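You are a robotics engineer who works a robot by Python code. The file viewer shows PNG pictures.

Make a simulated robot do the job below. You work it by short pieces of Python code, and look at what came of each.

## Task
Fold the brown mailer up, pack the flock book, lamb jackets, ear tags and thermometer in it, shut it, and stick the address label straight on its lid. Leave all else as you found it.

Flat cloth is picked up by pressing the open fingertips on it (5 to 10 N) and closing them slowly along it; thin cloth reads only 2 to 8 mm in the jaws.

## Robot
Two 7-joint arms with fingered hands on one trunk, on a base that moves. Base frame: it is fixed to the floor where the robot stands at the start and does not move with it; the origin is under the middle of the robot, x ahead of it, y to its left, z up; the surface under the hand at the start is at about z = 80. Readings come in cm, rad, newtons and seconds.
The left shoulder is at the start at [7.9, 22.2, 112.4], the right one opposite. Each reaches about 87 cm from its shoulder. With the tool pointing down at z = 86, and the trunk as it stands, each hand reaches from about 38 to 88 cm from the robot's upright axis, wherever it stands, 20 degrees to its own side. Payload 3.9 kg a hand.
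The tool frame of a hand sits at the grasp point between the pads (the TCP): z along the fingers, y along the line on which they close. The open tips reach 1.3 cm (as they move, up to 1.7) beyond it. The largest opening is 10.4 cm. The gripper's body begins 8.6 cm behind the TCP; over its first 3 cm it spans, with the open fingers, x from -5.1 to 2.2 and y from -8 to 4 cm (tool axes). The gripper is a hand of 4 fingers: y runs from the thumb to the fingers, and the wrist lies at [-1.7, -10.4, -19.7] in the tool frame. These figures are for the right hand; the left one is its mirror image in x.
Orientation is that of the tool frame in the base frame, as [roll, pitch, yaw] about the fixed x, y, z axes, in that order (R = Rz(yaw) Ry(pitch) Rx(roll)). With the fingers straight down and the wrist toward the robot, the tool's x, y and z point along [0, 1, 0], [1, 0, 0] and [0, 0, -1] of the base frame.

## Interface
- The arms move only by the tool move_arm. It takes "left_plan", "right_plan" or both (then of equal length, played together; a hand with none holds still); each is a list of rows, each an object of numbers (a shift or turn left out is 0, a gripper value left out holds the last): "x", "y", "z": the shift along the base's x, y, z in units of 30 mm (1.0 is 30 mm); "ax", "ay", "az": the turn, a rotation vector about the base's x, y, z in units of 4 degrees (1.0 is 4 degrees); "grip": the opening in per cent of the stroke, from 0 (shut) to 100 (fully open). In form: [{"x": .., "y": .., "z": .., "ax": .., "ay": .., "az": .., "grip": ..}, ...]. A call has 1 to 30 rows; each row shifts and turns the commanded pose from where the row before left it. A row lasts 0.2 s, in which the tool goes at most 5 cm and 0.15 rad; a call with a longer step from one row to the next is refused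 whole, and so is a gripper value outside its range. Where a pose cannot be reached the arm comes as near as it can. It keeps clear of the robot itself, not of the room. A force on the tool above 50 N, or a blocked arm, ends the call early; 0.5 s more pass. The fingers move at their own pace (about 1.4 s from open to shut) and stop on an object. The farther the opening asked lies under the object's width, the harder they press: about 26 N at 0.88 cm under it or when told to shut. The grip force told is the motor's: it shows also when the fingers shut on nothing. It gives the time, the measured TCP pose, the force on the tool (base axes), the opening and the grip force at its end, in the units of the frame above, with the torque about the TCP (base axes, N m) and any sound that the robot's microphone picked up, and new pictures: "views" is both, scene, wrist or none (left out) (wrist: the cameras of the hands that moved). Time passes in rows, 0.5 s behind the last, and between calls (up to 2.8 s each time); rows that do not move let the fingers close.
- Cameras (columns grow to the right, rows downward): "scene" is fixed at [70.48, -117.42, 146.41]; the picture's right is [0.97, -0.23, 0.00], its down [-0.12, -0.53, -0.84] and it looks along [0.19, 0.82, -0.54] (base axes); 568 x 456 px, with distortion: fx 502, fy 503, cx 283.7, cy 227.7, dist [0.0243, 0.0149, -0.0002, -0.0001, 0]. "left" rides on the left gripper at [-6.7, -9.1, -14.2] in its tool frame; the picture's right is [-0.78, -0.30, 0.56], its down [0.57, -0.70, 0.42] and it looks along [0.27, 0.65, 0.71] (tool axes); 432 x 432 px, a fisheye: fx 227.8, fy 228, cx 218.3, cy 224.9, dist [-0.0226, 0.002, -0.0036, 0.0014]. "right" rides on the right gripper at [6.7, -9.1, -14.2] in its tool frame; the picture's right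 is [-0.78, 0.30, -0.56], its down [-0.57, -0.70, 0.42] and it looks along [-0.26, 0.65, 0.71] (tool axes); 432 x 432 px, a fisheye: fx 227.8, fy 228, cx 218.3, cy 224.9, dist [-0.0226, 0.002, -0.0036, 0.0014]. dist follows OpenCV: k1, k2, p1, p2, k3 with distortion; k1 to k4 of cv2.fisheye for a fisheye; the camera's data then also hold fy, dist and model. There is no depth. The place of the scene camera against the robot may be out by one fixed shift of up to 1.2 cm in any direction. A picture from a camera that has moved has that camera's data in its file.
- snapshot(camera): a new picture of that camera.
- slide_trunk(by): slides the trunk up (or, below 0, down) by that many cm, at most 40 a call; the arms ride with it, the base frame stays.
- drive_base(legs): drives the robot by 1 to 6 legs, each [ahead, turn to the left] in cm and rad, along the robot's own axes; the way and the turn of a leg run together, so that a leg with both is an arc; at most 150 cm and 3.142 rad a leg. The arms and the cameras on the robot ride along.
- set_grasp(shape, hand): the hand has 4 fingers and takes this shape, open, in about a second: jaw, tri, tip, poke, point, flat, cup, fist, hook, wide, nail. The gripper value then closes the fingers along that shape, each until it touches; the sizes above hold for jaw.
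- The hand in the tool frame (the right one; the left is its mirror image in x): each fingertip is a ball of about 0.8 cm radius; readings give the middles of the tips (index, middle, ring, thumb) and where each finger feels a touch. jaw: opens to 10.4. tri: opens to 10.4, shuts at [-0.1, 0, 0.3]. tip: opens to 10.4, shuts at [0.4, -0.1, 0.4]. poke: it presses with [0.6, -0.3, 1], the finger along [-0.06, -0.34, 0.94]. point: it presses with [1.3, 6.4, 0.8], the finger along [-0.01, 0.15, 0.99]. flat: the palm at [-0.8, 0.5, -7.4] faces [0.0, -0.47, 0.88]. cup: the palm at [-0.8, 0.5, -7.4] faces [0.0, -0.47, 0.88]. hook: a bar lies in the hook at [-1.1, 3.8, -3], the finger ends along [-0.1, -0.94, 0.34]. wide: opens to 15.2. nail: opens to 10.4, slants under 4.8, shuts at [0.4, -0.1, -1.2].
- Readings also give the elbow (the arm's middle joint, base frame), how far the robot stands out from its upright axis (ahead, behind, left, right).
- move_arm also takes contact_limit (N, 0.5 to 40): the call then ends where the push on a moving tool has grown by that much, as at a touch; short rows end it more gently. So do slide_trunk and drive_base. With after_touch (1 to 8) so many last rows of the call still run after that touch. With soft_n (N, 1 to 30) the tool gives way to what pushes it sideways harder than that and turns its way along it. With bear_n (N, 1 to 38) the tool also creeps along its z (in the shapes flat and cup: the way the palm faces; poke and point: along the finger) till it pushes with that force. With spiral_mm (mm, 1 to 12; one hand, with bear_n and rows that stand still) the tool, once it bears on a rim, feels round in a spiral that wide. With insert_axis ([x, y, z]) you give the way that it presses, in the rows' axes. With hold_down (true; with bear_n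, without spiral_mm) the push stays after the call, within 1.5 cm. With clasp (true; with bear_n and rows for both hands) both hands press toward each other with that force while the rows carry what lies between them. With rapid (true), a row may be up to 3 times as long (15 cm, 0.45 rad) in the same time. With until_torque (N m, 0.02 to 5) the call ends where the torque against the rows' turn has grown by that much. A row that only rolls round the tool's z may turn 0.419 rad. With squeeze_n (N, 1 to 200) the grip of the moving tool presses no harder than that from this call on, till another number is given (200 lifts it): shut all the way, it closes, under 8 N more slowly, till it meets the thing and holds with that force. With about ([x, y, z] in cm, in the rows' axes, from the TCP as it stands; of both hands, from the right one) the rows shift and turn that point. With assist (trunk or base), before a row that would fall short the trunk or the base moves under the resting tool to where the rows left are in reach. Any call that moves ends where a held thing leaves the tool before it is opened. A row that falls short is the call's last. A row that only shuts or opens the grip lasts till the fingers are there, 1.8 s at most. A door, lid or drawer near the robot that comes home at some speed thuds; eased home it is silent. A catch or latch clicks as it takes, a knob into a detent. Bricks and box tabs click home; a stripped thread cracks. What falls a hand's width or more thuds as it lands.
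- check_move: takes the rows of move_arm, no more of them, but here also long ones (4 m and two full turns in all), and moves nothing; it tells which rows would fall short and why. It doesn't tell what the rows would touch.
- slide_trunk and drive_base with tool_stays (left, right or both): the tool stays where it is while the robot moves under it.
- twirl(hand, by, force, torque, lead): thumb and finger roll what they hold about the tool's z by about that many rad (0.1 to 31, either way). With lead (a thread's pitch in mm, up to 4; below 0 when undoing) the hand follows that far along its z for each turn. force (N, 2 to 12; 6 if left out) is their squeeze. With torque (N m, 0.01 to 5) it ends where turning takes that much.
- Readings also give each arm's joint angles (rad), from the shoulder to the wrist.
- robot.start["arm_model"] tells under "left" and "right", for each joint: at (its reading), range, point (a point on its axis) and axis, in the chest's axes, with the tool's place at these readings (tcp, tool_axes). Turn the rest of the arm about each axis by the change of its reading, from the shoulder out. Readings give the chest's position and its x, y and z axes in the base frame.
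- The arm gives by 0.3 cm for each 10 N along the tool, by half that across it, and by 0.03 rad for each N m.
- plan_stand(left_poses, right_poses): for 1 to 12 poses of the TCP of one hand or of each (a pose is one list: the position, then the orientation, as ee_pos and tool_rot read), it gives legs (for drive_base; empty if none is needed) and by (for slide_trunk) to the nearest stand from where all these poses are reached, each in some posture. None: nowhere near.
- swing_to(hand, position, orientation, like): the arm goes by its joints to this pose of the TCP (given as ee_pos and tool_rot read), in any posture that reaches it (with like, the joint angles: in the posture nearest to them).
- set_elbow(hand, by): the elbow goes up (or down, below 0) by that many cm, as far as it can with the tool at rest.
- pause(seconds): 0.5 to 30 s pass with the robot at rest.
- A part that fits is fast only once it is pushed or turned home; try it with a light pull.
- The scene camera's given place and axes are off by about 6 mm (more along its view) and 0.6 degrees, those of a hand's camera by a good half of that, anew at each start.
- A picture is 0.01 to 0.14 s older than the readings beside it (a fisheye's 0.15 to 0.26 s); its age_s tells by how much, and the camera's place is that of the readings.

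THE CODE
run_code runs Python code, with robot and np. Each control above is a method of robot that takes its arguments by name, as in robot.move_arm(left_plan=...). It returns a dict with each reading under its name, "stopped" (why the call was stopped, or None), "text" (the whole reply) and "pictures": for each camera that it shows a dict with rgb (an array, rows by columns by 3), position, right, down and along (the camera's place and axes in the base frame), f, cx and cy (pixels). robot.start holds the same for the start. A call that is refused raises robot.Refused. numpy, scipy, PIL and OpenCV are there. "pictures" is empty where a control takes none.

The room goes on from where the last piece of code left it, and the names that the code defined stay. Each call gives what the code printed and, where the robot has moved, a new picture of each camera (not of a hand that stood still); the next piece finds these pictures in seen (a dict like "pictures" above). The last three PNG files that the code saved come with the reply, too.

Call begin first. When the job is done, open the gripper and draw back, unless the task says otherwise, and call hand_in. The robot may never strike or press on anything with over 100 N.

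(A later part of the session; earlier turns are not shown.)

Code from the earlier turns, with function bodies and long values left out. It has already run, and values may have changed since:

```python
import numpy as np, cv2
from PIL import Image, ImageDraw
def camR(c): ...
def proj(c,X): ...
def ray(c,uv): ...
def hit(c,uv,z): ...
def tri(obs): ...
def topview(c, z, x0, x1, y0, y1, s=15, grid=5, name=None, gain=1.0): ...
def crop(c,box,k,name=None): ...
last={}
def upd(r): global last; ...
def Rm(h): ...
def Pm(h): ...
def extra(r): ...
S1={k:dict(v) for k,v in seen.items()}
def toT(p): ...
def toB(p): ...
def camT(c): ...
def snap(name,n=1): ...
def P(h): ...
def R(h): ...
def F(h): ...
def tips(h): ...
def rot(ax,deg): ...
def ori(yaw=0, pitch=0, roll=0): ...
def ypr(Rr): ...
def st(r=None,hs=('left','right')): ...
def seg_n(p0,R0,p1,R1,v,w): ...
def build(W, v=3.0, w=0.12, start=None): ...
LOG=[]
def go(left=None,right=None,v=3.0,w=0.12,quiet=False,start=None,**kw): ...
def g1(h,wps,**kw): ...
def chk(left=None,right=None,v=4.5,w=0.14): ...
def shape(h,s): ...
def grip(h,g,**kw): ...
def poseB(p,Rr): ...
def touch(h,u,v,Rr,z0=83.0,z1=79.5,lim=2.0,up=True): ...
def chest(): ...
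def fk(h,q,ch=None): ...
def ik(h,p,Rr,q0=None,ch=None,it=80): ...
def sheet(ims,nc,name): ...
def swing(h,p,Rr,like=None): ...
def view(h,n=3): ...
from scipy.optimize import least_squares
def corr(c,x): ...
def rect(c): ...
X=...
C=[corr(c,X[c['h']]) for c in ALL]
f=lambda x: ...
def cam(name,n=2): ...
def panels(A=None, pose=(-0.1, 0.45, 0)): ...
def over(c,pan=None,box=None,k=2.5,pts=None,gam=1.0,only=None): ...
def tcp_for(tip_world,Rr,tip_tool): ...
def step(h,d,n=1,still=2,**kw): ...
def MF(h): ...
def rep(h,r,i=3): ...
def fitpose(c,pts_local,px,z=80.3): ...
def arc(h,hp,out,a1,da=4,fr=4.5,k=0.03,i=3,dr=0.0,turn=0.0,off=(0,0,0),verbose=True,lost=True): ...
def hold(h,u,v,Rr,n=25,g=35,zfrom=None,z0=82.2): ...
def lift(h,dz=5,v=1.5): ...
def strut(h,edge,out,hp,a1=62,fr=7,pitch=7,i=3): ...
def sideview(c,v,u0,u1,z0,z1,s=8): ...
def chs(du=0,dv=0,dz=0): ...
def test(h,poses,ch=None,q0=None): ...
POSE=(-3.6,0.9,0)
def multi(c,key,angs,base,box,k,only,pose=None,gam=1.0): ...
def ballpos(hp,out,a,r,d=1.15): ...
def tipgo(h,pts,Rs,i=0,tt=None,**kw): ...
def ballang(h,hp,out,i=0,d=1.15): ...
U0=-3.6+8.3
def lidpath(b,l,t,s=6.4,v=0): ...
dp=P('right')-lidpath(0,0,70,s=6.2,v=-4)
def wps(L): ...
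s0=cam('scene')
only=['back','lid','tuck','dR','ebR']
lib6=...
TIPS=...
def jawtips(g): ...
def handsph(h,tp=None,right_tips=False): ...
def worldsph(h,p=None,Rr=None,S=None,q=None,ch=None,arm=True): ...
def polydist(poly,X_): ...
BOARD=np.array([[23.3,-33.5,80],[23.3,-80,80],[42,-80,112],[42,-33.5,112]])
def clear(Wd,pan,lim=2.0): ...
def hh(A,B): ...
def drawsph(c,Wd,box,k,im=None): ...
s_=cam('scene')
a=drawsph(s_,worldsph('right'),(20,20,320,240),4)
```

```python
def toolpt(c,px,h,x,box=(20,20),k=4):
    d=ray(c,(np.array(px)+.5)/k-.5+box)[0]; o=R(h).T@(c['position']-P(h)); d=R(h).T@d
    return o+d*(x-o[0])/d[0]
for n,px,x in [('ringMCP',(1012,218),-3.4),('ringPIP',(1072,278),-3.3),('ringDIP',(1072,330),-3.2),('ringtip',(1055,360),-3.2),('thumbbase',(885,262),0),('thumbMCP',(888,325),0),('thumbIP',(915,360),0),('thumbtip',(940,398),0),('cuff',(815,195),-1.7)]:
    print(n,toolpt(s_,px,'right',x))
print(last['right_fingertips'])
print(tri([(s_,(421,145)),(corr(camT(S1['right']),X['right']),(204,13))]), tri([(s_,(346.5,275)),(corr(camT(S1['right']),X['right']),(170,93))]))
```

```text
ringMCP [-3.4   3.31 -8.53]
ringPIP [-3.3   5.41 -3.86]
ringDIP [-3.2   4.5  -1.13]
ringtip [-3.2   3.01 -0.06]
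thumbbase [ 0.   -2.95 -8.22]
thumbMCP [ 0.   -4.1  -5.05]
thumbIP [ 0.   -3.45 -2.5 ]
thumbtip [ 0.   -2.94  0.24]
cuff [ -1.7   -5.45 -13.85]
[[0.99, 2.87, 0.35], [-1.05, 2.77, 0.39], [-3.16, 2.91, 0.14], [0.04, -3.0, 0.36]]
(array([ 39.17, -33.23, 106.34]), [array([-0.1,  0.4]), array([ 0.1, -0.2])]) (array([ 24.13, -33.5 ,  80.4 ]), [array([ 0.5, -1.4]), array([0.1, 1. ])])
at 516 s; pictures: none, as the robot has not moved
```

```python
lib6=lib6.replace("[(1.1,1.9,-7.4),(-1.1,2.6,-7.0),(-3.4,1.9,-7.4)]","[(1.1,3.3,-8.6),(-1.1,3.8,-8.3),(-3.4,3.3,-8.5)]").replace("4.6**2-(L/2)**2","4.75**2-(L/2)**2").replace("if L>6.2:","if L>7.0:").replace("pip=np.array([m[0],3.2,-2.8]); dip=np.array([tp[k][0],0.3,-3.1])","pip=np.array([m[0],3.1,-3.2]); dip=np.array([tp[k][0],0.2,-3.3])").replace("cm=np.array([0.8,-3.6,-10.0])","cm=np.array([0.6,-2.5,-10.0])").replace("min(2.5,np.sqrt(max(0,5.6**2-(L/2)**2)))","min(2.5,np.sqrt(max(0,5.45**2-(L/2)**2)))").replace("(x,1.0,-8.2)","(x,2.2,-9.0)").replace("[[23.3,-33.5,80],[23.3,-80,80],[42,-80,112],[42,-33.5,112]]","[[23.8,-33.4,80],[23.8,-80,80],[39.2,-80,106.4],[39.2,-33.4,106.4]]")
open('lib6.py','w').write(lib6); exec(lib6)
SF=handsph('right',TIPS['flat']); SFL=handsph('left',TIPS['flat'],True)
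BASE={'efR':37,'rR':35,'rL':38,'tuck':70}
def place(b,l,s,v,Rr,S=SF,tip=TIPS['flat'][0]):
    # tip behind the lid at distance s from the lid crease; shift along normal until touching
    a1=np.radians(b);a2=np.radians(b+l)
    n=np.array([-np.sin(a2),0,np.cos(a2)]); e=np.array([np.cos(a2),0,np.sin(a2)])
    q=np.array([U0+8.2*np.cos(a1),v,80.35+8.2*np.sin(a1)])+s*e
    pan=panels(dict(BASE,back=b,lid=l),POSE); sub={k:pan[k] for k in('back','lid','dR','ebR')}
    for d in np.arange(8,0,-0.05):
        p=tcp_for(q-n*d,Rr,tip); Wd=worldsph('right',p,Rr,S,arm=False)
        m=min(((polydist(x,Wd[:,:3])-Wd[:,3]-0.17).min() for x in sub.values()))
        if m<=0: break
    return p,d,pan
RLh=ori(-70,8); pL=tcp_for((-7.5,-2,81),RLh,[1.1,10.2,-1.5])
for du,dz in ((0,0),(-3,-6)):
    ch=chs(du,0,dz); qL,e1,e2=ik('left',pL,RLh,ch=ch); WL=worldsph('left',pL,RLh,SFL,qL,ch); print('left',qL,e1,e2)
    q=None
    for b,l,s,v,y,pi,ro in [(38,0,8,-8,85,42,0),(45,8,8,-7,90,42,0),(65,10,7,-6,100,38,0),(90,8,4,-4,110,32,0),(110,6,2,-3,115,26,0),(123,6,1.5,-3,115,20,0)]:
        Rr=ori(y,pi,ro); p,d,pan=place(b,l,s,v,Rr); q,e1,e2=ik('right',p,Rr,q0=q,ch=ch); Wd=worldsph('right',p,Rr,SF,q,ch)
        print(b,p,'d %.1f err %.1f %.1f'%(d,e1,e2),q,clear(Wd,pan,1.0),'| L',clear(WL,{k:x for k,x in pan.items() if k not in('floor',)},3),hh(Wd,WL))
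```

```text
left [ 0.1   1.16 -1.31  2.3   0.17 -0.42  0.25] 3.203604279077765e-14 3.6941397897907287e-14
38 [ 20.4  -13.62  80.36] d 3.0 err 0.0 0.0 [ 0.77  0.58 -1.47  0.47  0.05  1.38  0.82] {'lid': (0.5, 5), 'dR': (-0.0, 3), 'BOARD': (2.3, 54)} | L {'front': (0.9, 8), 'table': (0.2, 17)} 23.8
45 [ 19.23 -12.5   83.15] d 2.9 err 0.0 0.0 [ 0.76  0.67 -1.33  0.64 -0.14  1.36  0.89] {'lid': (0.3, 36), 'dR': (-0.0, 36), 'BOARD': (3.1, 54)} | L {'front': (0.9, 8), 'table': (0.2, 17)} 23.3
65 [ 15.35 -11.65  86.57] d 2.9 err 0.0 0.0 [ 0.76  0.83 -1.28  0.93 -0.32  1.34  0.99] {'lid': (0.0, 36), 'dR': (-0.0, 36)} | L {'front': (0.9, 8), 'table': (0.2, 17)} 20.6
90 [ 9.98 -9.79 86.23] d 2.1 err 0.0 0.0 [ 0.76  0.9  -1.3   1.15 -0.49  1.29  1.04] {'lid': (-0.0, 36), 'dR': (0.3, 35)} | L {'front': (0.9, 8), 'table': (0.2, 17)} 14.1
110 [ 6.72 -9.02 84.57] d 1.3 err 0.0 0.0 [ 0.75  0.93 -1.3   1.27 -0.64  1.23  1.08] {'lid': (-0.0, 36), 'dR': (0.7, 34)} | L {'front': (0.9, 8), 'table': (0.2, 17)} 9.4
123 [ 4.77 -9.54 83.9 ] d 0.9 err 0.0 0.0 [ 0.71  1.   -1.27  1.4  -0.77  1.14  1.17] {'back': (0.9, 8), 'lid': (-0.0, 8), 'dR': (0.9, 34)} | L {'front': (0.9, 8), 'tuck': (2.5, 53), 'dL': (1.8, 54), 'table': (0.2, 17)} 7.1
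left [ 0.27  1.27 -1.31  2.45  0.32 -0.48  0.29] 1.820224107610997e-14 3.437343706964685e-14
38 [ 20.4  -13.62  80.36] d 3.0 err 0.0 0.0 [ 0.83  0.68 -1.38  0.6  -0.03  1.33  0.94] {'lid': (0.5, 5), 'dR': (-0.0, 3), 'BOARD': (2.3, 54)} | L {'front': (0.9, 8), 'table': (0.2, 17)} 23.8
45 [ 19.23 -12.5   83.15] d 2.9 err 0.0 0.0 [ 0.84  0.73 -1.29  0.71 -0.16  1.35  1.01] {'lid': (0.3, 36), 'dR': (-0.0, 36), 'BOARD': (3.1, 54)} | L {'front': (0.9, 8), 'table': (0.2, 17)} 23.3
65 [ 15.35 -11.65  86.57] d 2.9 err 0.0 0.0 [ 0.87  0.86 -1.28  0.95 -0.3   1.36  1.09] {'lid': (0.0, 36), 'dR': (-0.0, 36)} | L {'front': (0.9, 8), 'table': (0.2, 17)} 20.6
90 [ 9.98 -9.79 86.23] d 2.1 err 0.0 0.0 [ 0.88  0.94 -1.31  1.17 -0.44  1.33  1.12] {'lid': (-0.0, 36), 'dR': (0.3, 35)} | L {'front': (0.9, 8), 'table': (0.2, 17)} 14.1
110 [ 6.72 -9.02 84.57] d 1.3 err 0.0 0.0 [ 0.87  0.98 -1.32  1.29 -0.58  1.28  1.16] {'lid': (-0.0, 36), 'dR': (0.7, 34)} | L {'front': (0.9, 8), 'table': (0.2, 17)} 9.4
123 [ 4.77 -9.54 83.9 ] d 0.9 err 0.0 0.0 [ 0.85  1.05 -1.29  1.42 -0.69  1.19  1.24] {'back': (0.9, 8), 'lid': (-0.0, 8), 'dR': (0.9, 34)} | L {'front': (0.9, 8), 'tuck': (2.5, 53), 'dL': (1.8, 54), 'table': (0.2, 17)} 7.1
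at 516 s; pictures: none, as the robot has not moved
```

```python
go(right=[(P('right')+[-2,0,3],None)],quiet=True)
lift('left',8)
r=upd(robot.drive_base(legs=[[-7,0]])); st(r); print(toT([*last['robot x, y, heading'][:2],0]))
RLh=ori(-70,5); tL=[1.1,10.2,-1.5]
go(left=[(tcp_for((-8,0,90),RLh,tL),RLh)],quiet=True)
shape('left','flat'); print(last['left_fingertips'])
tipgo('left',[(-8.3,-1.5,82.3)],RLh,i=1,quiet=True)
r=upd(robot.move_arm(left_plan=[{}]*12,bear_n=13,hold_down=True,insert_axis=[0,0,-1])); st(r,('left',)); print(tips('left'))
```

```text
t 519.0 stopped: None | 
  left [-8.55  6.79 81.85] ypr [-79.7   0.   -0.1] F [-0.1 -0.1 -0.2] open 5.18 gf 0.0 jaw
  right [ 11.17  -4.07 109.8 ] ypr [ 0.3 19.5  0. ] F [ 0.2 -0.   0.5] open 4.11 gf 0.0 jaw
[-44.82   0.45   0.  ]
[[-1.62, 9.31, -2.15], [1.12, 9.87, -1.3], [3.81, 9.28, -1.98], [-4.61, 5.19, -4.36]]
t 525.4 stopped: None | left_mean force: [-0.63, 1.57, 5.68] | left_still pressing with: 13 | left_touch: [[-1.73, 9.47, -1.79], [1.11, 10.67, -1.75], [3.86, 9.56, -1.77], -] | right_mean force: [0.19, -0.15, -0.09] | left joints allow a turn about the tool's z of: [2.793, -2.618]
  left [-12.52   7.06  77.27] ypr [-69.9   7.6   0.4] F [ 0.4  2.  11.4] open 9.62 gf 0.0 flat
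[[-10.91  -2.15  81.05]
 [ -7.95  -2.39  80.87]
 [ -5.73  -0.3   80.99]
 [-14.73   0.98  82.52]]
at 525 s; pictures: scene, right, left
```

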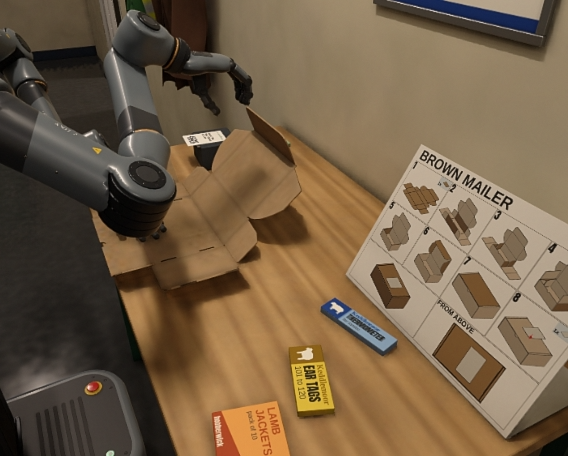

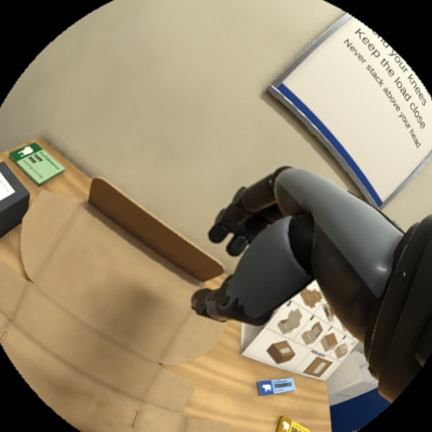

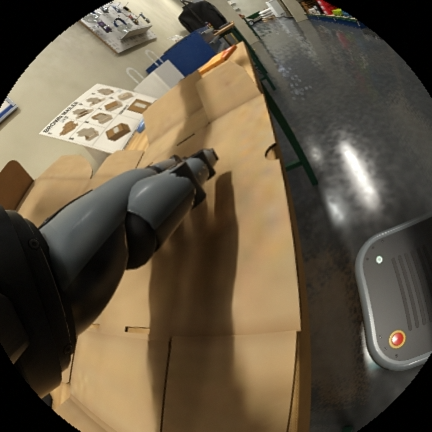

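```python
for t in LOG[-4:]:
    print(extra({'text':t})[:600]); print()
s_=cam('scene'); c=cam('right')
pan=panels(dict(BASE,back=38),POSE)
sheet([over(s_,pan,(80,90,320,300),3.3),over(c,pan,(0,150,280,432),2.6)],2,'a.png')
```

```text
left_still pressing with: 20 | left_touch: [[-1.42, 3.63, 1.24], [0.99, 3.22, 1.33], -, [-0.4, -4.01, 1.18]] | right joints allow a turn about the tool's z of: [0.524, -4.538]

left joints allow a turn about the tool's z of: [4.538, -2.618] | stopped in row 3 (left hand): the held thing left the tool; the commanded pose is now the measured one

left joints allow a turn about the tool's z of: [0.349, -0.698]

left joints allow a turn about the tool's z of: [2.793, -2.618]
at 525 s; pictures: a.png
```

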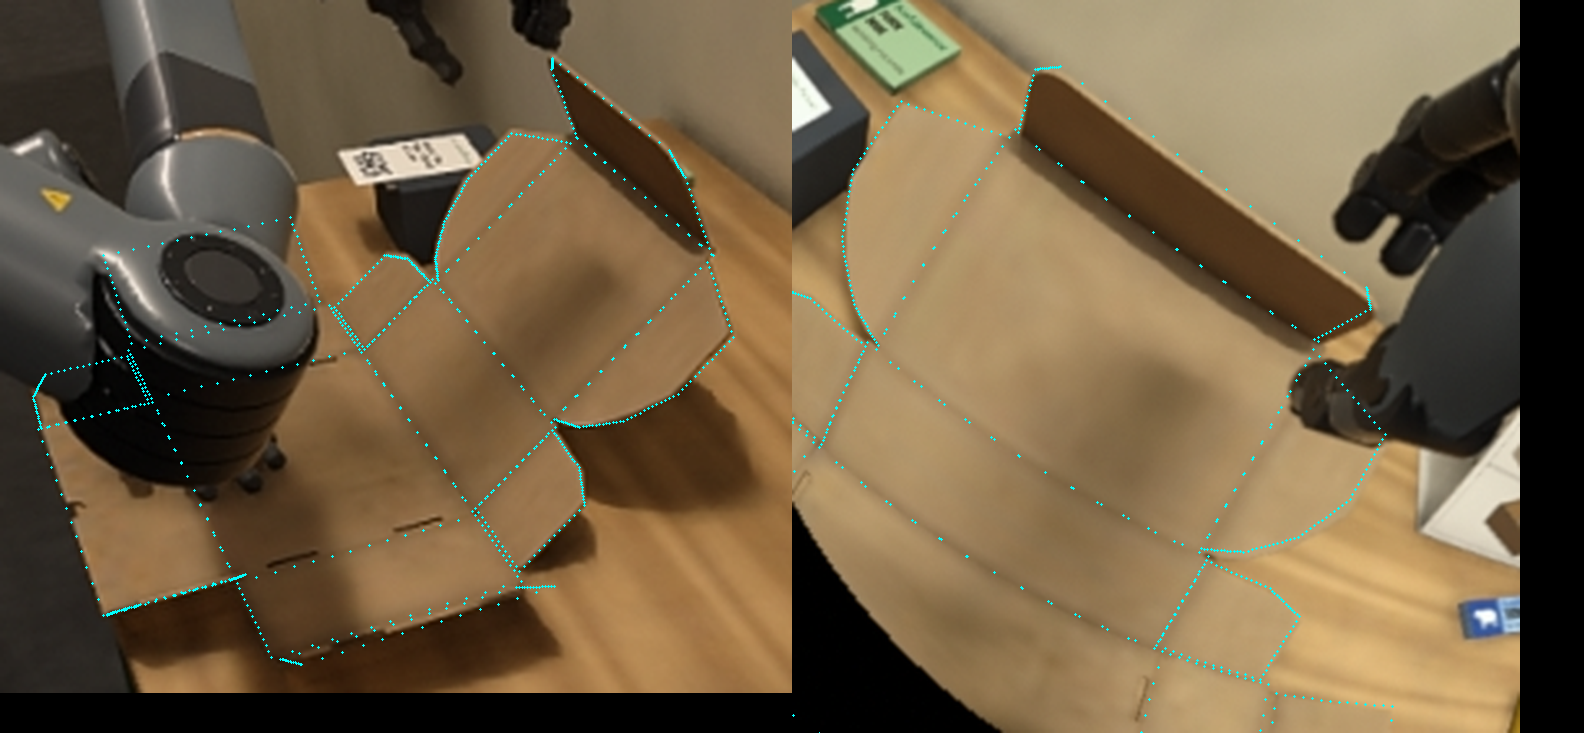

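```python
_go=go
class Stop(Exception): pass
def go(left=None,right=None,**kw):
    r=_go(left=left,right=right,**kw)
    if r['stopped'] and not('as much as was asked' in r['stopped']) and not kw.get('quiet_stop'):
        raise Stop(r['stopped'])
    if 'short' in extra(r): raise Stop(extra(r))
    return r
def lift(h,dz=5,v=1.5):
    tg=P(h)+[0,0,dz]
    for k in range(3):
        r=_go(**{h:[(tg,None)]},v=v,quiet=True)
        if not r['stopped']: return r
        if 'held thing' not in r['stopped']: raise Stop(r['stopped'])
def lp(b,l,t,v=-2): return lidpath(b,l,t,s=6.2,v=v)+rot('y',-(b+l))@dp
Rr=ori(0,28); p=lp(38,0,70)
go(right=[(p+[-1,0,6],Rr,35),(p,Rr,35)],v=1.5,quiet=True)
r=grip('right',0,squeeze_n=12); r=upd(robot.pause(seconds=0.5)); st(r,('right',))
for L in ([(50,9,71,40),(62,17,72,55)],[(75,19,72,66)],[(88,20,72,78)]):
    r=go(right=[(lp(b,l,t),ori(0,p)) for b,l,t,p in L],v=1.0,w=0.06,contact_limit=8,quiet=True); r2=upd(robot.pause(seconds=0.5)); print(P('right'),MF('right'),r['stopped'],r2.get('right_touch'),last['right_joint angles'],toT(last['right_elbow']))
    if r['stopped']: break
s0=cam('scene')
over(s0,panels(dict(BASE,back=88,lid=20,tuck=72),POSE),(100,60,320,290),4,only=only).save('a.png')
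```

```text
t 531.6 stopped: None | left_mean force: [0.92, 0.59, 13.93] | left_still pressing with: 13 | left_touch: [-, [1.12, 10.54, -1.5], -, -] | right_mean force: [-0.61, 0.07, 0.01] | right_touch: [[0.7, -0.14, 0.05], [-1.15, -0.27, 0.35], [-3.09, -0.07, -0.14], [0.02, -0.55, 0.43]]
  right [ 22.06  -2.14 101.54] ypr [ 0.3 28.2 -0.2] F [-0.5  0.2  0.7] open 0.01 gf 12.0 jaw
[  5.91  -1.84 107.02] [ 0.84 -3.39  0.19] None [[0.72, -0.18, 0.26], [-1.04, -0.17, 0.44], [-3.06, -0.21, 0.19], [0.12, -0.5, 0.2]] [0.555, 0.738, -1.262, 2.196, -0.873, -1.489, 1.567] [-20.47 -37.2  105.5 ]
[ -0.61  -1.82 106.32] [0.53 1.39 1.33] None [[0.68, -0.16, 0.47], [-1.05, -0.16, 0.51], [-3.02, -0.24, 0.18], [0.0, -0.51, 0.2]] [0.476, 0.744, -1.426, 2.18, -1.248, -1.587, 1.667] [-22.79 -37.75 104.35]
[ -6.52  -1.86 104.19] [0.43 3.35 0.82] None [[0.69, -0.17, 0.36], [-1.04, -0.18, 0.51], [-2.96, -0.21, 0.16], [-0.04, -0.46, 0.23]] [0.419, 0.712, -1.569, 2.066, -1.571, -1.712, 1.752] [-24.82 -37.43 102.83]
at 547 s; pictures: scene, right, a.png
```

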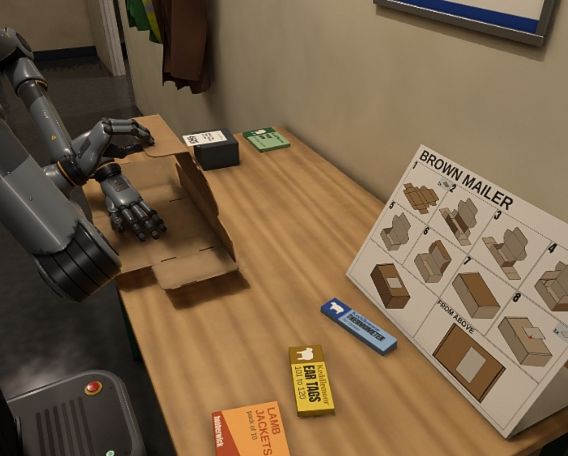

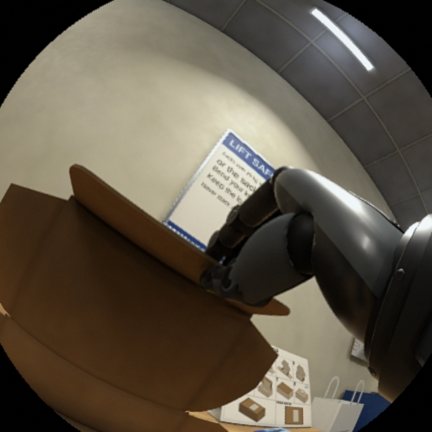

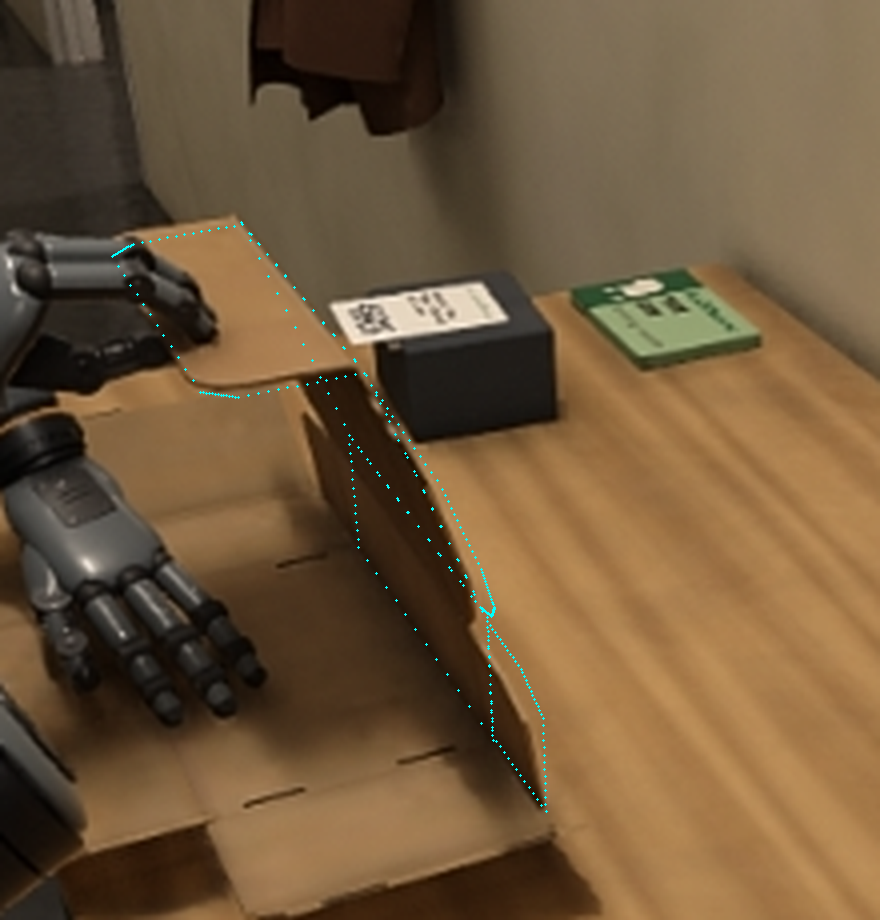

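```python
def fitang(obs,A0,keys,pose=None,fitpose=False):
    # obs: (cam, panel, vertex index, pixel)
    pose=pose or POSE
    def f(x):
        A=dict(A0); A.update(zip(keys,x)); ps=tuple(x[len(keys):]) if fitpose else pose
        p=panels(A,ps)
        return np.concatenate([proj(c,p[n][i])-np.array(uv) for c,n,i,uv in obs])
    x0=[A0.get(k,0) for k in keys]+(list(pose) if fitpose else [])
    s=least_squares(f,x0); print(dict(zip(keys,s.x.round(1))),s.x[len(keys):],'res',s.fun.round(1)); return s.x
px=lambda p,box,k:(np.array(p)+.5)/k-.5+np.array(box[:2])
B=(100,60)
fitang([(s0,'back',1,px((470,618),B,4)),(s0,'lid',1,px((352,370),B,4)),(s0,'lid',2,px((233,217),B,4)),(s0,'tuck',1,px((232,387),B,4)),(s0,'ebR',2,px((530,715),B,4))],dict(BASE,back=90,lid=15),['back','lid','tuck'])
WL=worldsph('left'); q=None
for b,l,t,pi in [(95,12,70,78),(105,12,70,84),(113,12,70,88),(122,12,70,92)]:
    p=lp(b,l,t); Rr=ori(0,pi); q,e1,e2=ik('right',p,Rr,q0=q); Wd=worldsph('right',p,Rr,None,q); pan=panels(dict(BASE,back=b,lid=l,tuck=t),POSE)
    print(b,p,e1,e2,q,fk('right',q)[2][3],clear(Wd,pan),'| L',clear(WL,pan,4),hh(Wd,WL))
```

```text
{'back': np.float64(94.6), 'lid': np.float64(11.4), 'tuck': np.float64(69.6)} [] res [ 0.3  1.   1.6  1.1  0.3  1.2 -0.8  0.1  0.1  1.9]
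95 [ -7.28  -1.9  104.53] 2.094764613337708e-14 3.6333627318554565e-14 [-0.04  0.64 -1.19  2.08 -1.86 -1.33  1.8 ] [-37.12 -36.77  99.36] {'tuck': (-0.3, 17)} | L {'floor': (-0.5, 17), 'front': (0.4, 8), 'table': (-0.2, 17)} 8.8
105 [-11.29  -1.9  102.08] 2.5437436142574098e-14 7.924477100198748e-14 [-0.06  0.65 -1.27  1.97 -2.03 -1.47  1.91] [-37.76 -36.89  99.44] {'tuck': (-0.3, 17)} | L {'floor': (-0.5, 17), 'front': (0.4, 8), 'table': (-0.2, 17)} 7.3
113 [-14.16  -1.9   99.64] 2.2748467065386707e-14 3.790716368792284e-14 [-0.07  0.62 -1.31  1.86 -2.13 -1.58  1.97] [-38.42 -36.35  99.13] {'tuck': (-0.4, 17)} | L {'floor': (-0.5, 17), 'front': (0.4, 8), 'tuck': (3.7, 54), 'table': (-0.2, 17)} 7.5
122 [-16.95  -1.9   96.45] 2.7303361614164952e-14 2.7125100053547467e-14 [-0.09  0.58 -1.34  1.71 -2.23 -1.69  2.05] [-39.19 -35.15  98.52] {'tuck': (-0.4, 17)} | L {'floor': (-0.5, 17), 'front': (0.4, 8), 'tuck': (2.2, 53), 'dL': (1.7, 54), 'table': (-0.2, 17)} 9.1
at 547 s; pictures: none, as the robot has not moved
```

```python
for L in ([(105,12,70,84)],[(112,12,70,88),(118,12,70,90)]):
    r=go(right=[(lp(b,l,t),ori(0,p)) for b,l,t,p in L],v=0.8,w=0.06,contact_limit=8,quiet=True); r2=upd(robot.pause(seconds=0.5)); print(P('right'),MF('right'),r['stopped'],last['right_joint angles'],toT(last['right_elbow']))
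    if r['stopped']: break
s0=cam('scene')
r=go(right=[(lp(b,l,t),ori(0,p)) for b,l,t,p in [(108,8,70,84),(98,4,70,78),(88,0,70,68)]],v=1.0,w=0.06,quiet=True); r2=upd(robot.pause(seconds=0.5)); print(MF('right'))
grip('right',50); r2=upd(robot.pause(seconds=1)); print(r2.get('right_touch'))
s_=cam('scene')
sheet([over(s0,panels(dict(BASE,back=118,lid=12),POSE),(90,60,290,290),3.5,only=only),over(s_,panels(dict(BASE,back=88,lid=0),POSE),(90,60,290,290),3.5,only=only)],2,'a.png')
```

```text
[-11.2   -1.89 102.01] [0.48 4.18 0.67] None [0.271, 0.675, -1.566, 1.963, -1.815, -1.731, 1.806] [-28.56 -36.77 101.11]
[-15.84  -1.97  97.89] [0.13 3.59 1.35] None [0.077, 0.613, -1.494, 1.77, -2.07, -1.766, 1.941] [-34.11 -35.87  98.8 ]
[ 0.03 -0.5  -0.9 ]
None
at 561 s; pictures: scene, right, a.png
```

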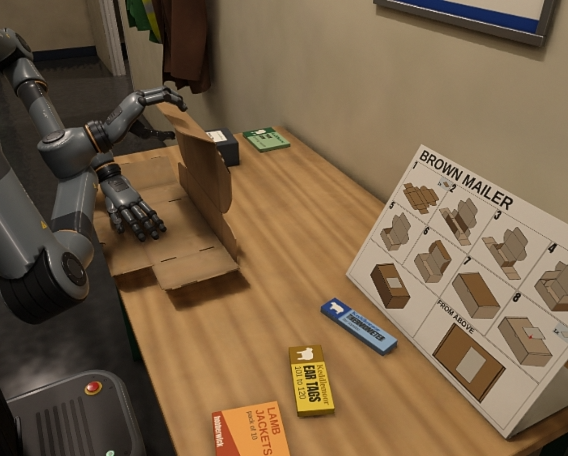

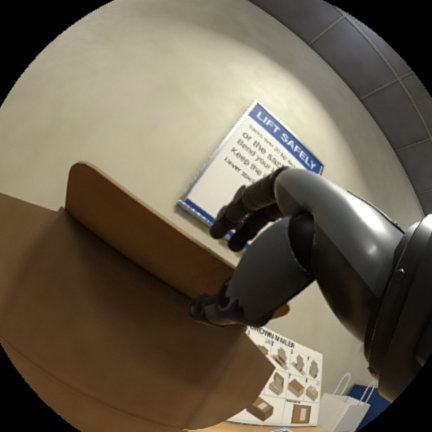

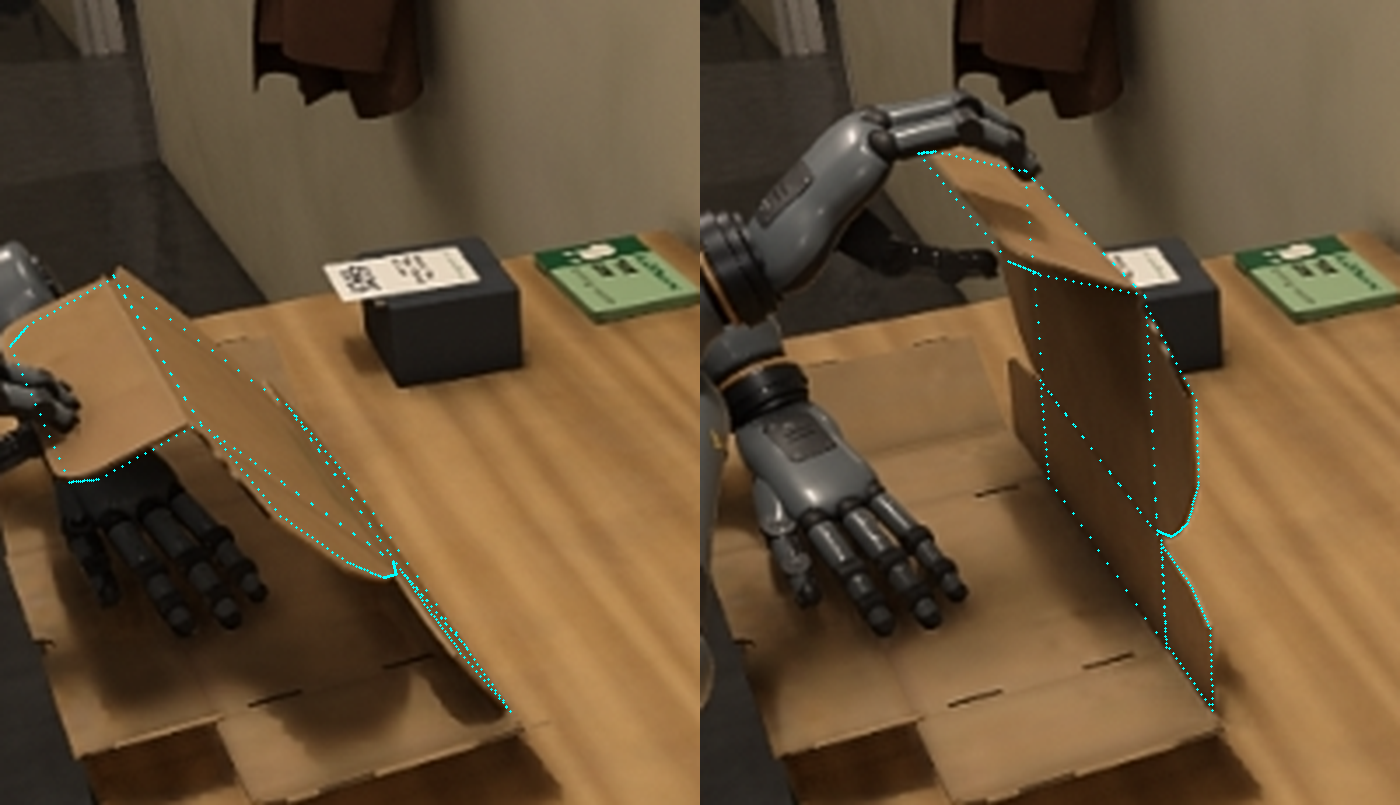

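```python
go(right=[(P('right')-R('right')[:,2]*6,None),((-12,-16,106),ori(20,40)),((-12,-22,100),ori(45,10))],quiet=True)
lift('left',6)
go(left=[((-12,16,92),ori(-70,5))],quiet=True)
shape('left','jaw'); grip('left',55)
r=upd(robot.drive_base(legs=[[-14,0]],tool_stays='both')); st(r); print(toT([*last['robot x, y, heading'][:2],0]))
go(left=[((-14,10,90),ori(-80,0))],right=[((-14,-14,92),ori(80,0))],quiet=True)
a=cam('left'); b=cam('right')
sheet([topview(a,80.3,-24,6,-22,22,s=16),topview(b,80.3,-24,6,-22,22,s=16),topview(a,80.0,-24,-14,-22,22,s=16),topview(b,80.0,-24,-14,-22,22,s=16)],2,'a.png')
```

```text
Traceback (most recent call last):
  File "code51", line 2, in <module>
    go(right=[(P('right')-R('right')[:,2]*6,None),((-12,-16,106),ori(20,40)),((-12,-22,100),ori(45,10))],quiet=True)
    ~~^^^^^^^^^^^^^^^^^^^^^^^^^^^^^^^^^^^^^^^^^^^^^^^^^^^^^^^^^^^^^^^^^^^^^^^^^^^^^^^^^^^^^^^^^^^^^^^^^^^^^^^^^^^^^^
  File "code48", line 8, in go
    if 'short' in extra(r): raise Stop(extra(r))
                            ^^^^^^^^^^^^^^^^^^^^
Stop: left_still pressing with: 13 | left_touch: [-, [1.08, 10.51, -1.46], -, -] | right hand out of reach, approached as far as the arm can: row 2 (row 2: the arm would meet the robot's body; short by 1.0 cm and 0.0 rad) | right joints allow a turn about the tool's z of: [1.571, -0.698]
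at 562 s; pictures: scene, right
```

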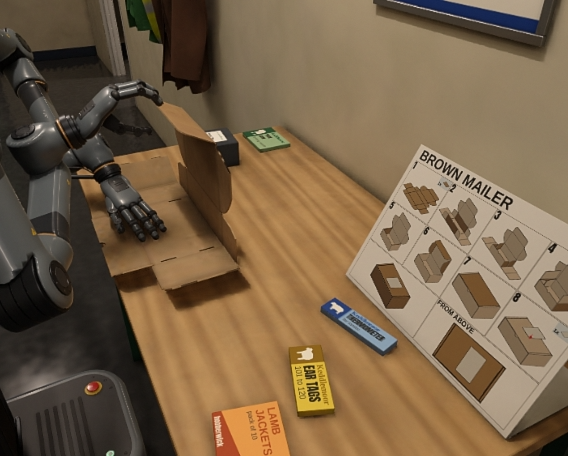

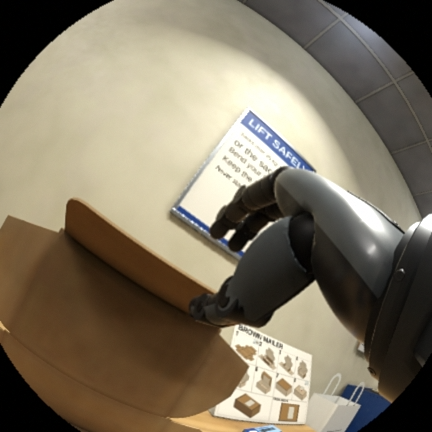

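```python
st()
lift('left',5)
r=upd(robot.drive_base(legs=[[-15,0]],tool_stays='left')); st(r); print(toT([*last['robot x, y, heading'][:2],0]))
print(chk(right=[((-16,-16,104),ori(20,40)),((-14,-22,98),ori(50,10))]))
```

```text
left [-12.66   6.94  77.37] ypr [-70.1   7.8   0.5] F [-0.  -0.2 14.1] open 9.58 gf 0.0 flat
  right [ -4.88  -1.83 109.23] ypr [ 0.5 67.8 -0.6] F [ 1.1  0.4 -0.2] open 5.09 gf 0.1 jaw
t 567.3 stopped: None | 
  left [-12.79   7.34  81.65] ypr [-69.8   4.9   0.1] F [-1.1  0.2  0.5] open 9.58 gf 0.1 flat
  right [-19.99  -2.27 109.36] ypr [ 0.6 67.8 -0.6] F [ 1.1 -0.2  0. ] open 5.09 gf 0.1 jaw
[-59.91   0.01   0.  ]
right hand would fall short: row 1, 2 (row 1: joint 4 at its end (1 is at the shoulder); short by 6.3 cm and 0.262 rad; another posture of the arm reaches the last pose; with assist the robot looks for a place from which the rows are in reach)
right fingertips at the last pose, as now bent (base frame): [[63.4, -35.8, 98.2], [65.3, -36.6, 98.2], [67.2, -37.6, 98.6], [61.3, -42.2, 97.1]]
at 567 s; pictures: scene, right, left
```

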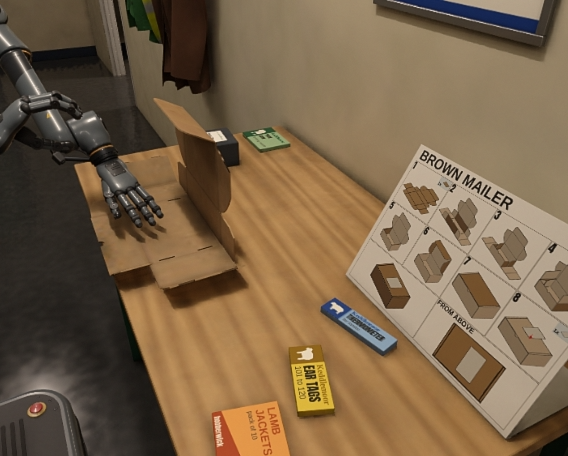

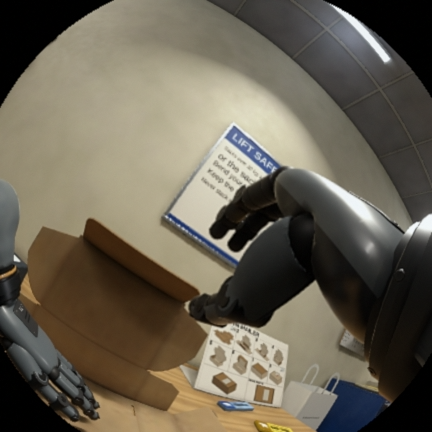

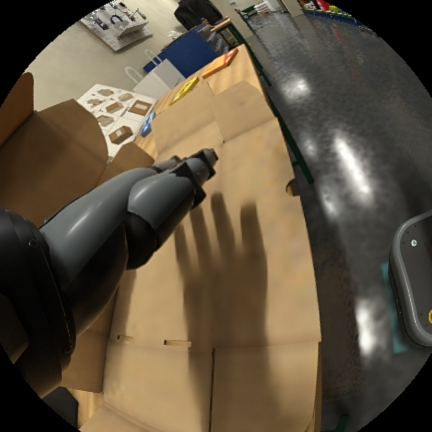

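```python
STATE=dict(BASE,back=89)
QN=np.array([0.4,1.1,-0.7,2.0,1.2,-1.0,0.0])
def swchk(h,p,Rr,q0=QN):
    q1,e1,e2=ik(h,p,Rr,q0=q0); qa=np.array(last[h+'_joint angles']); pan=panels(STATE,POSE); o='left' if h=='right' else 'right'
    print(q1,e1,e2)
    for t in np.linspace(0,1,7):
        q=qa+(q1-qa)*t; tp,Rt,_,_=fk(h,q); Wd=worldsph(h,tp,Rt,None,q); print('  ',tp.round(0),clear(Wd,pan,6),hh(Wd,worldsph(o)))
    return q1
q1=swchk('right',(-18,-26,102),ori(50,10))
```

```text
[-0.43  1.08  0.38  2.48  1.5  -1.08 -0.34] 1.9131948672901816e-14 5.357135920959479e-14
   [-20.  -2. 109.] {} 16.3
   [-13. -11. 102.] {} 14.2
   [-11. -19.  97.] {} 18.0
   [-12. -24.  94.] {} 20.9
   [-14. -27.  94.] {} 23.2
   [-16. -28.  97.] {} 24.4
   [-18. -26. 102.] {} 25.3
at 567 s; pictures: none, as the robot has not moved
```

```python
q1,_,_=ik('right',(-16,-26,101),ori(60,10),q0=QN); 
swing('right',(-16,-26,101),ori(60,10),like=QN)
go(left=[((-13,14,90),ori(-75,5))],quiet=True)
shape('left','jaw'); grip('left',55)
go(left=[((-14,12,90),ori(-80,0))],right=[((-14,-14,92),ori(80,0))])
print(last['left_joint angles'],last['right_joint angles'])
a=cam('left'); b=cam('right')
sheet([topview(a,80.3,-24,6,-22,22,s=16),topview(b,80.3,-24,6,-22,22,s=16)],2,'a.png')
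```

```text
t 571.9 stopped: None | 
  right [-16.02 -25.91 100.94] ypr [59.7 10.   0.3] F [-0.2 -0.1  0.4] open 5.09 gf 0.1 jaw
  q [-0.182, 0.853, 0.288, 2.335, 1.501, -1.374, -0.538]
t 577.4 stopped: None | left joints allow a turn about the tool's z of: [0.0, -2.793] | right joints allow a turn about the tool's z of: [2.443, -3.142]
  left [-13.93  11.94  90.01] ypr [-80.   -0.2   0.2] F [0.  0.6 0.8] open 5.77 gf 0.1 jaw
  right [-14.   -13.97  92.01] ypr [80.3 -0.3 -0.1] F [-0.7 -0.2 -0.5] open 5.09 gf 0.1 jaw
[1.911, 1.03, -2.571, 2.058, 0.606, 0.22, 0.747] [0.192, 0.82, -0.34, 2.169, 1.267, -1.367, -0.609]
at 577 s; pictures: scene, right, left, a.png
```

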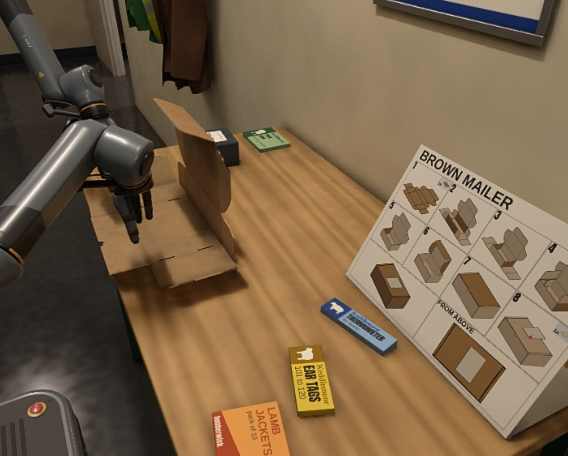

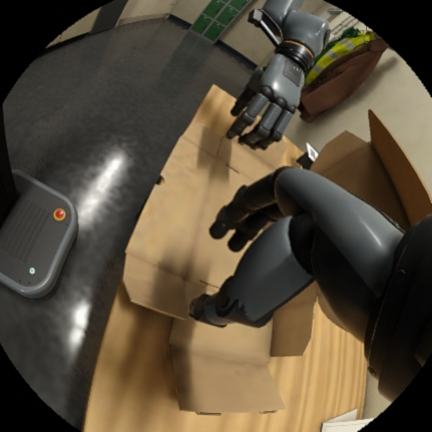

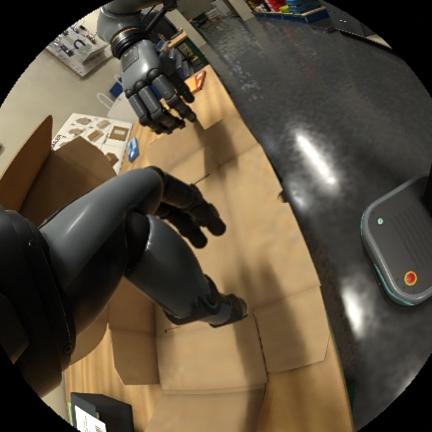

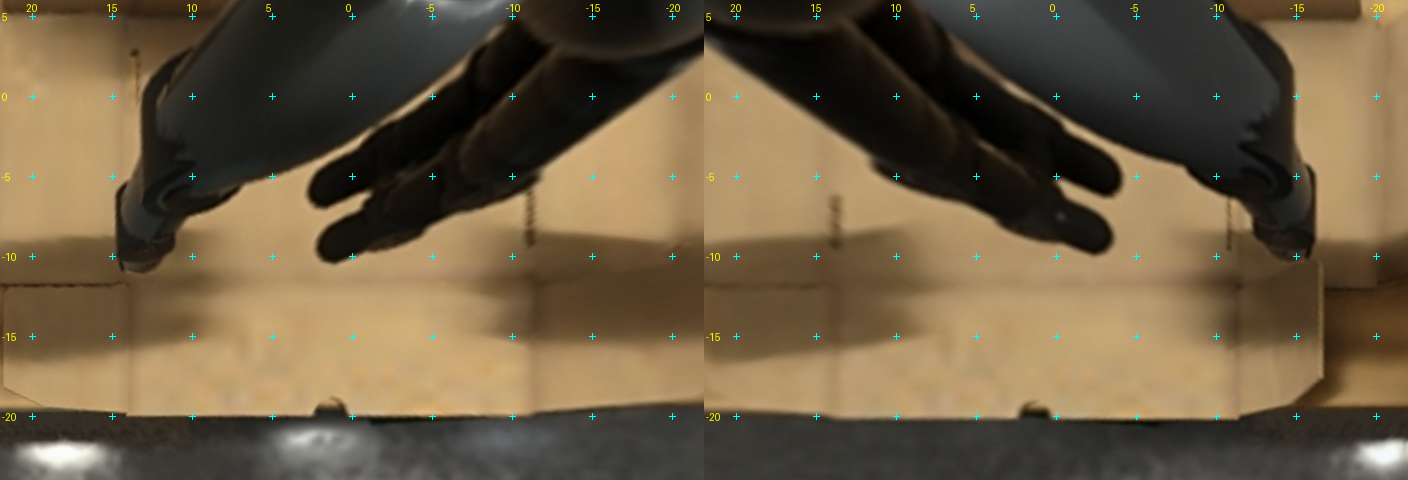

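```python
POSE=(-3.5,1.15,0)
go(left=[((-16,22,100),ori(-70,0))],quiet=True)
q1=swchk('left',(-16,24,100),ori(-70,0))
swing('left',(-16,24,100),ori(-70,0),like=q1)
grip('right',5)
go(right=[((-15.8,-15.0,87),ori(88,0))],quiet=True)
r=go(right=[((-15.8,-15.2,84.2),ori(88,0)),((-15.8,-16.2,82.3),ori(88,0)),((-15.8,-16.4,81.2),ori(88,0))],v=0.3,contact_limit=6)
r=upd(robot.pause(seconds=10)); print(MF('right'),tips('right'))
lift('right',8)
b=cam('right'); s_=cam('scene')
sheet([multi(b,'efR',(10,20,30),STATE,(80,180,260,380),3.5,['efR']),multi(s_,'efR',(10,20,30),STATE,(90,230,200,320),6,['efR'])],2,'a.png')
```

```text
[ 0.13  1.38 -0.15  2.27  1.73 -1.1  -0.55] 3.2561158711216654e-14 2.096236861796449e-14
   [-16.  22. 100.] {} 25.1
   [ -8.  16. 105.] {'tuck': (2.3, 25)} 21.2
   [ -3.  14. 107.] {'lid': (5.4, 26), 'tuck': (-0.3, 8), 'dL': (5.9, 26)} 22.7
   [ -0.  16. 107.] {'lid': (3.5, 17), 'tuck': (0.4, 8), 'dL': (4.0, 17)} 25.4
   [ -2.  20. 104.] {'lid': (5.1, 16), 'tuck': (2.1, 5), 'dL': (3.3, 26)} 26.5
   [ -8.  22. 101.] {'tuck': (5.9, 12)} 26.2
   [-16.  24. 100.] {} 27.1
t 583.0 stopped: None | 
  left [-15.96  24.05 100.02] ypr [-69.9  -0.1   0. ] F [-0.3  0.3  0.4] open 5.78 gf 0.0 jaw
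  q [0.122, 1.375, -0.148, 2.274, 1.726, -1.107, -0.548]
t 590.5 stopped: stopped in row 23 (right hand): the force on the tool changed by as much as was asked; the commanded pose now lies on the row's line, as far along as the tool got | right joints allow a turn about the tool's z of: [2.269, -2.967] | stopped in row 23 (right hand): the force on the tool changed by as much as was asked; the commanded pose now lies on the row's line, as far along as the tool got
  right [-15.43 -16.23  81.6 ] ypr [88.2 -0.1 -0.1] F [-0.  -0.2  0.3] open 0.56 gf 5.4 jaw
[ 0.21 -0.05  1.28] [[-16.23 -14.99  81.29]
 [-14.42 -14.96  81.27]
 [-12.46 -15.24  81.6 ]
 [-15.49 -17.22  81.44]]
at 602 s; pictures: scene, right, left, a.png
```

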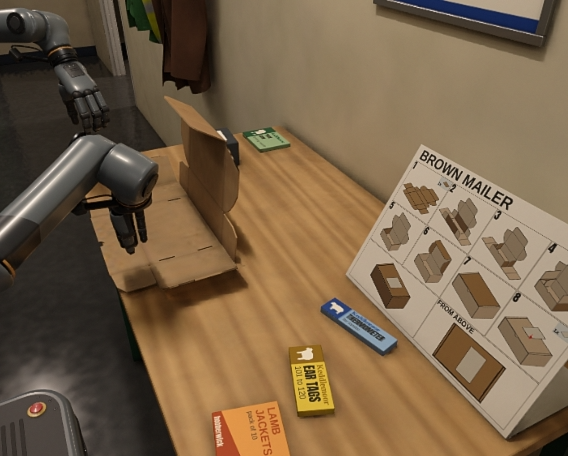

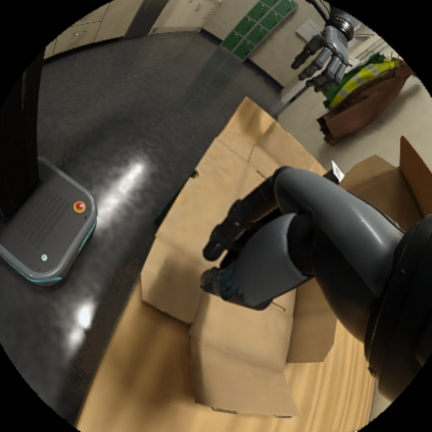

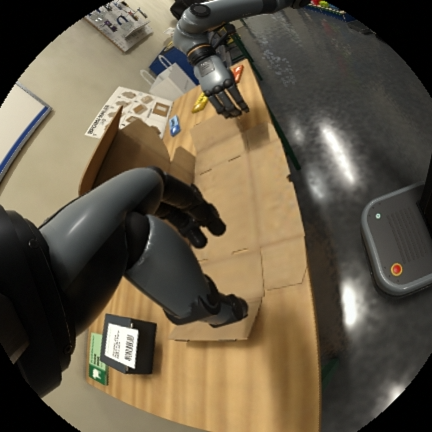

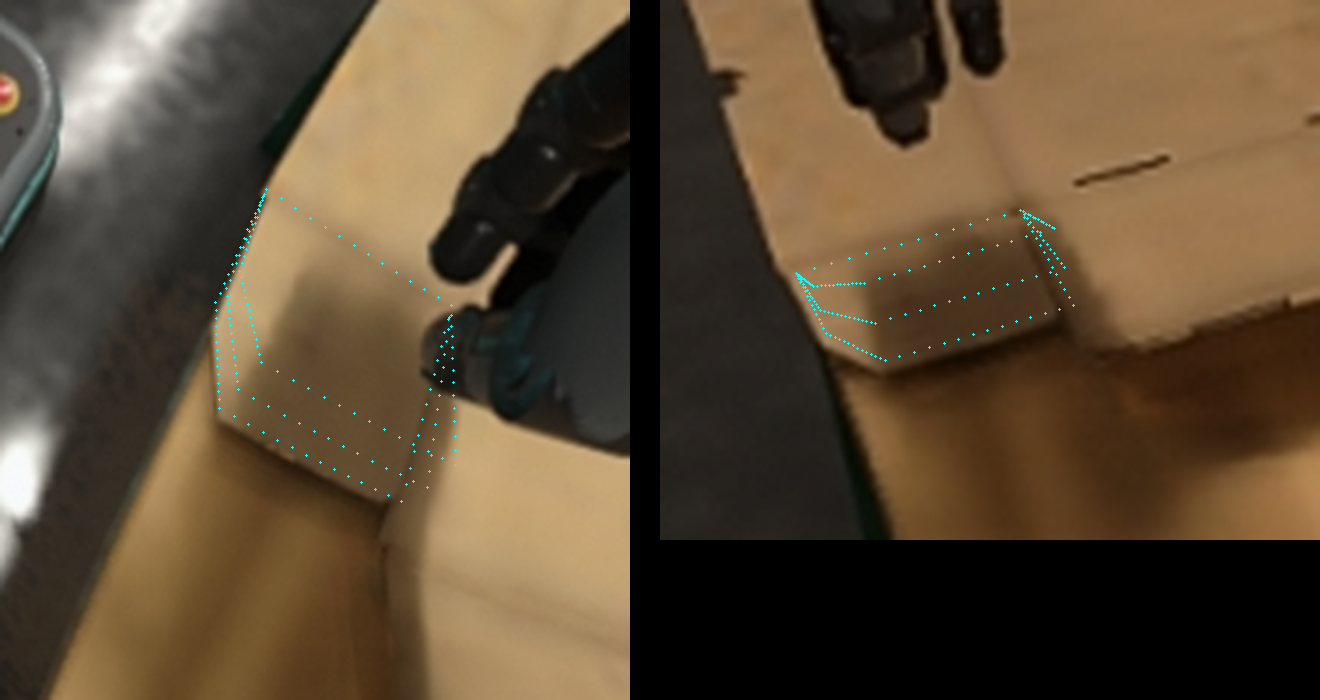

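```python
STATE['efR']=9
go(right=[((-16,-24,98),ori(70,0))],quiet=True)
s_=cam('scene',4); a=cam('left'); b=cam('right')
pan=panels(STATE,POSE)
sheet([over(s_,pan,(80,80,280,300),4),over(b,pan,(120,60,432,432),2.3)],2,'a.png')
crop(s_,(80,80,280,300),5,'b.png')
```

```text
at 603 s; pictures: scene, right, a.png, b.png
```

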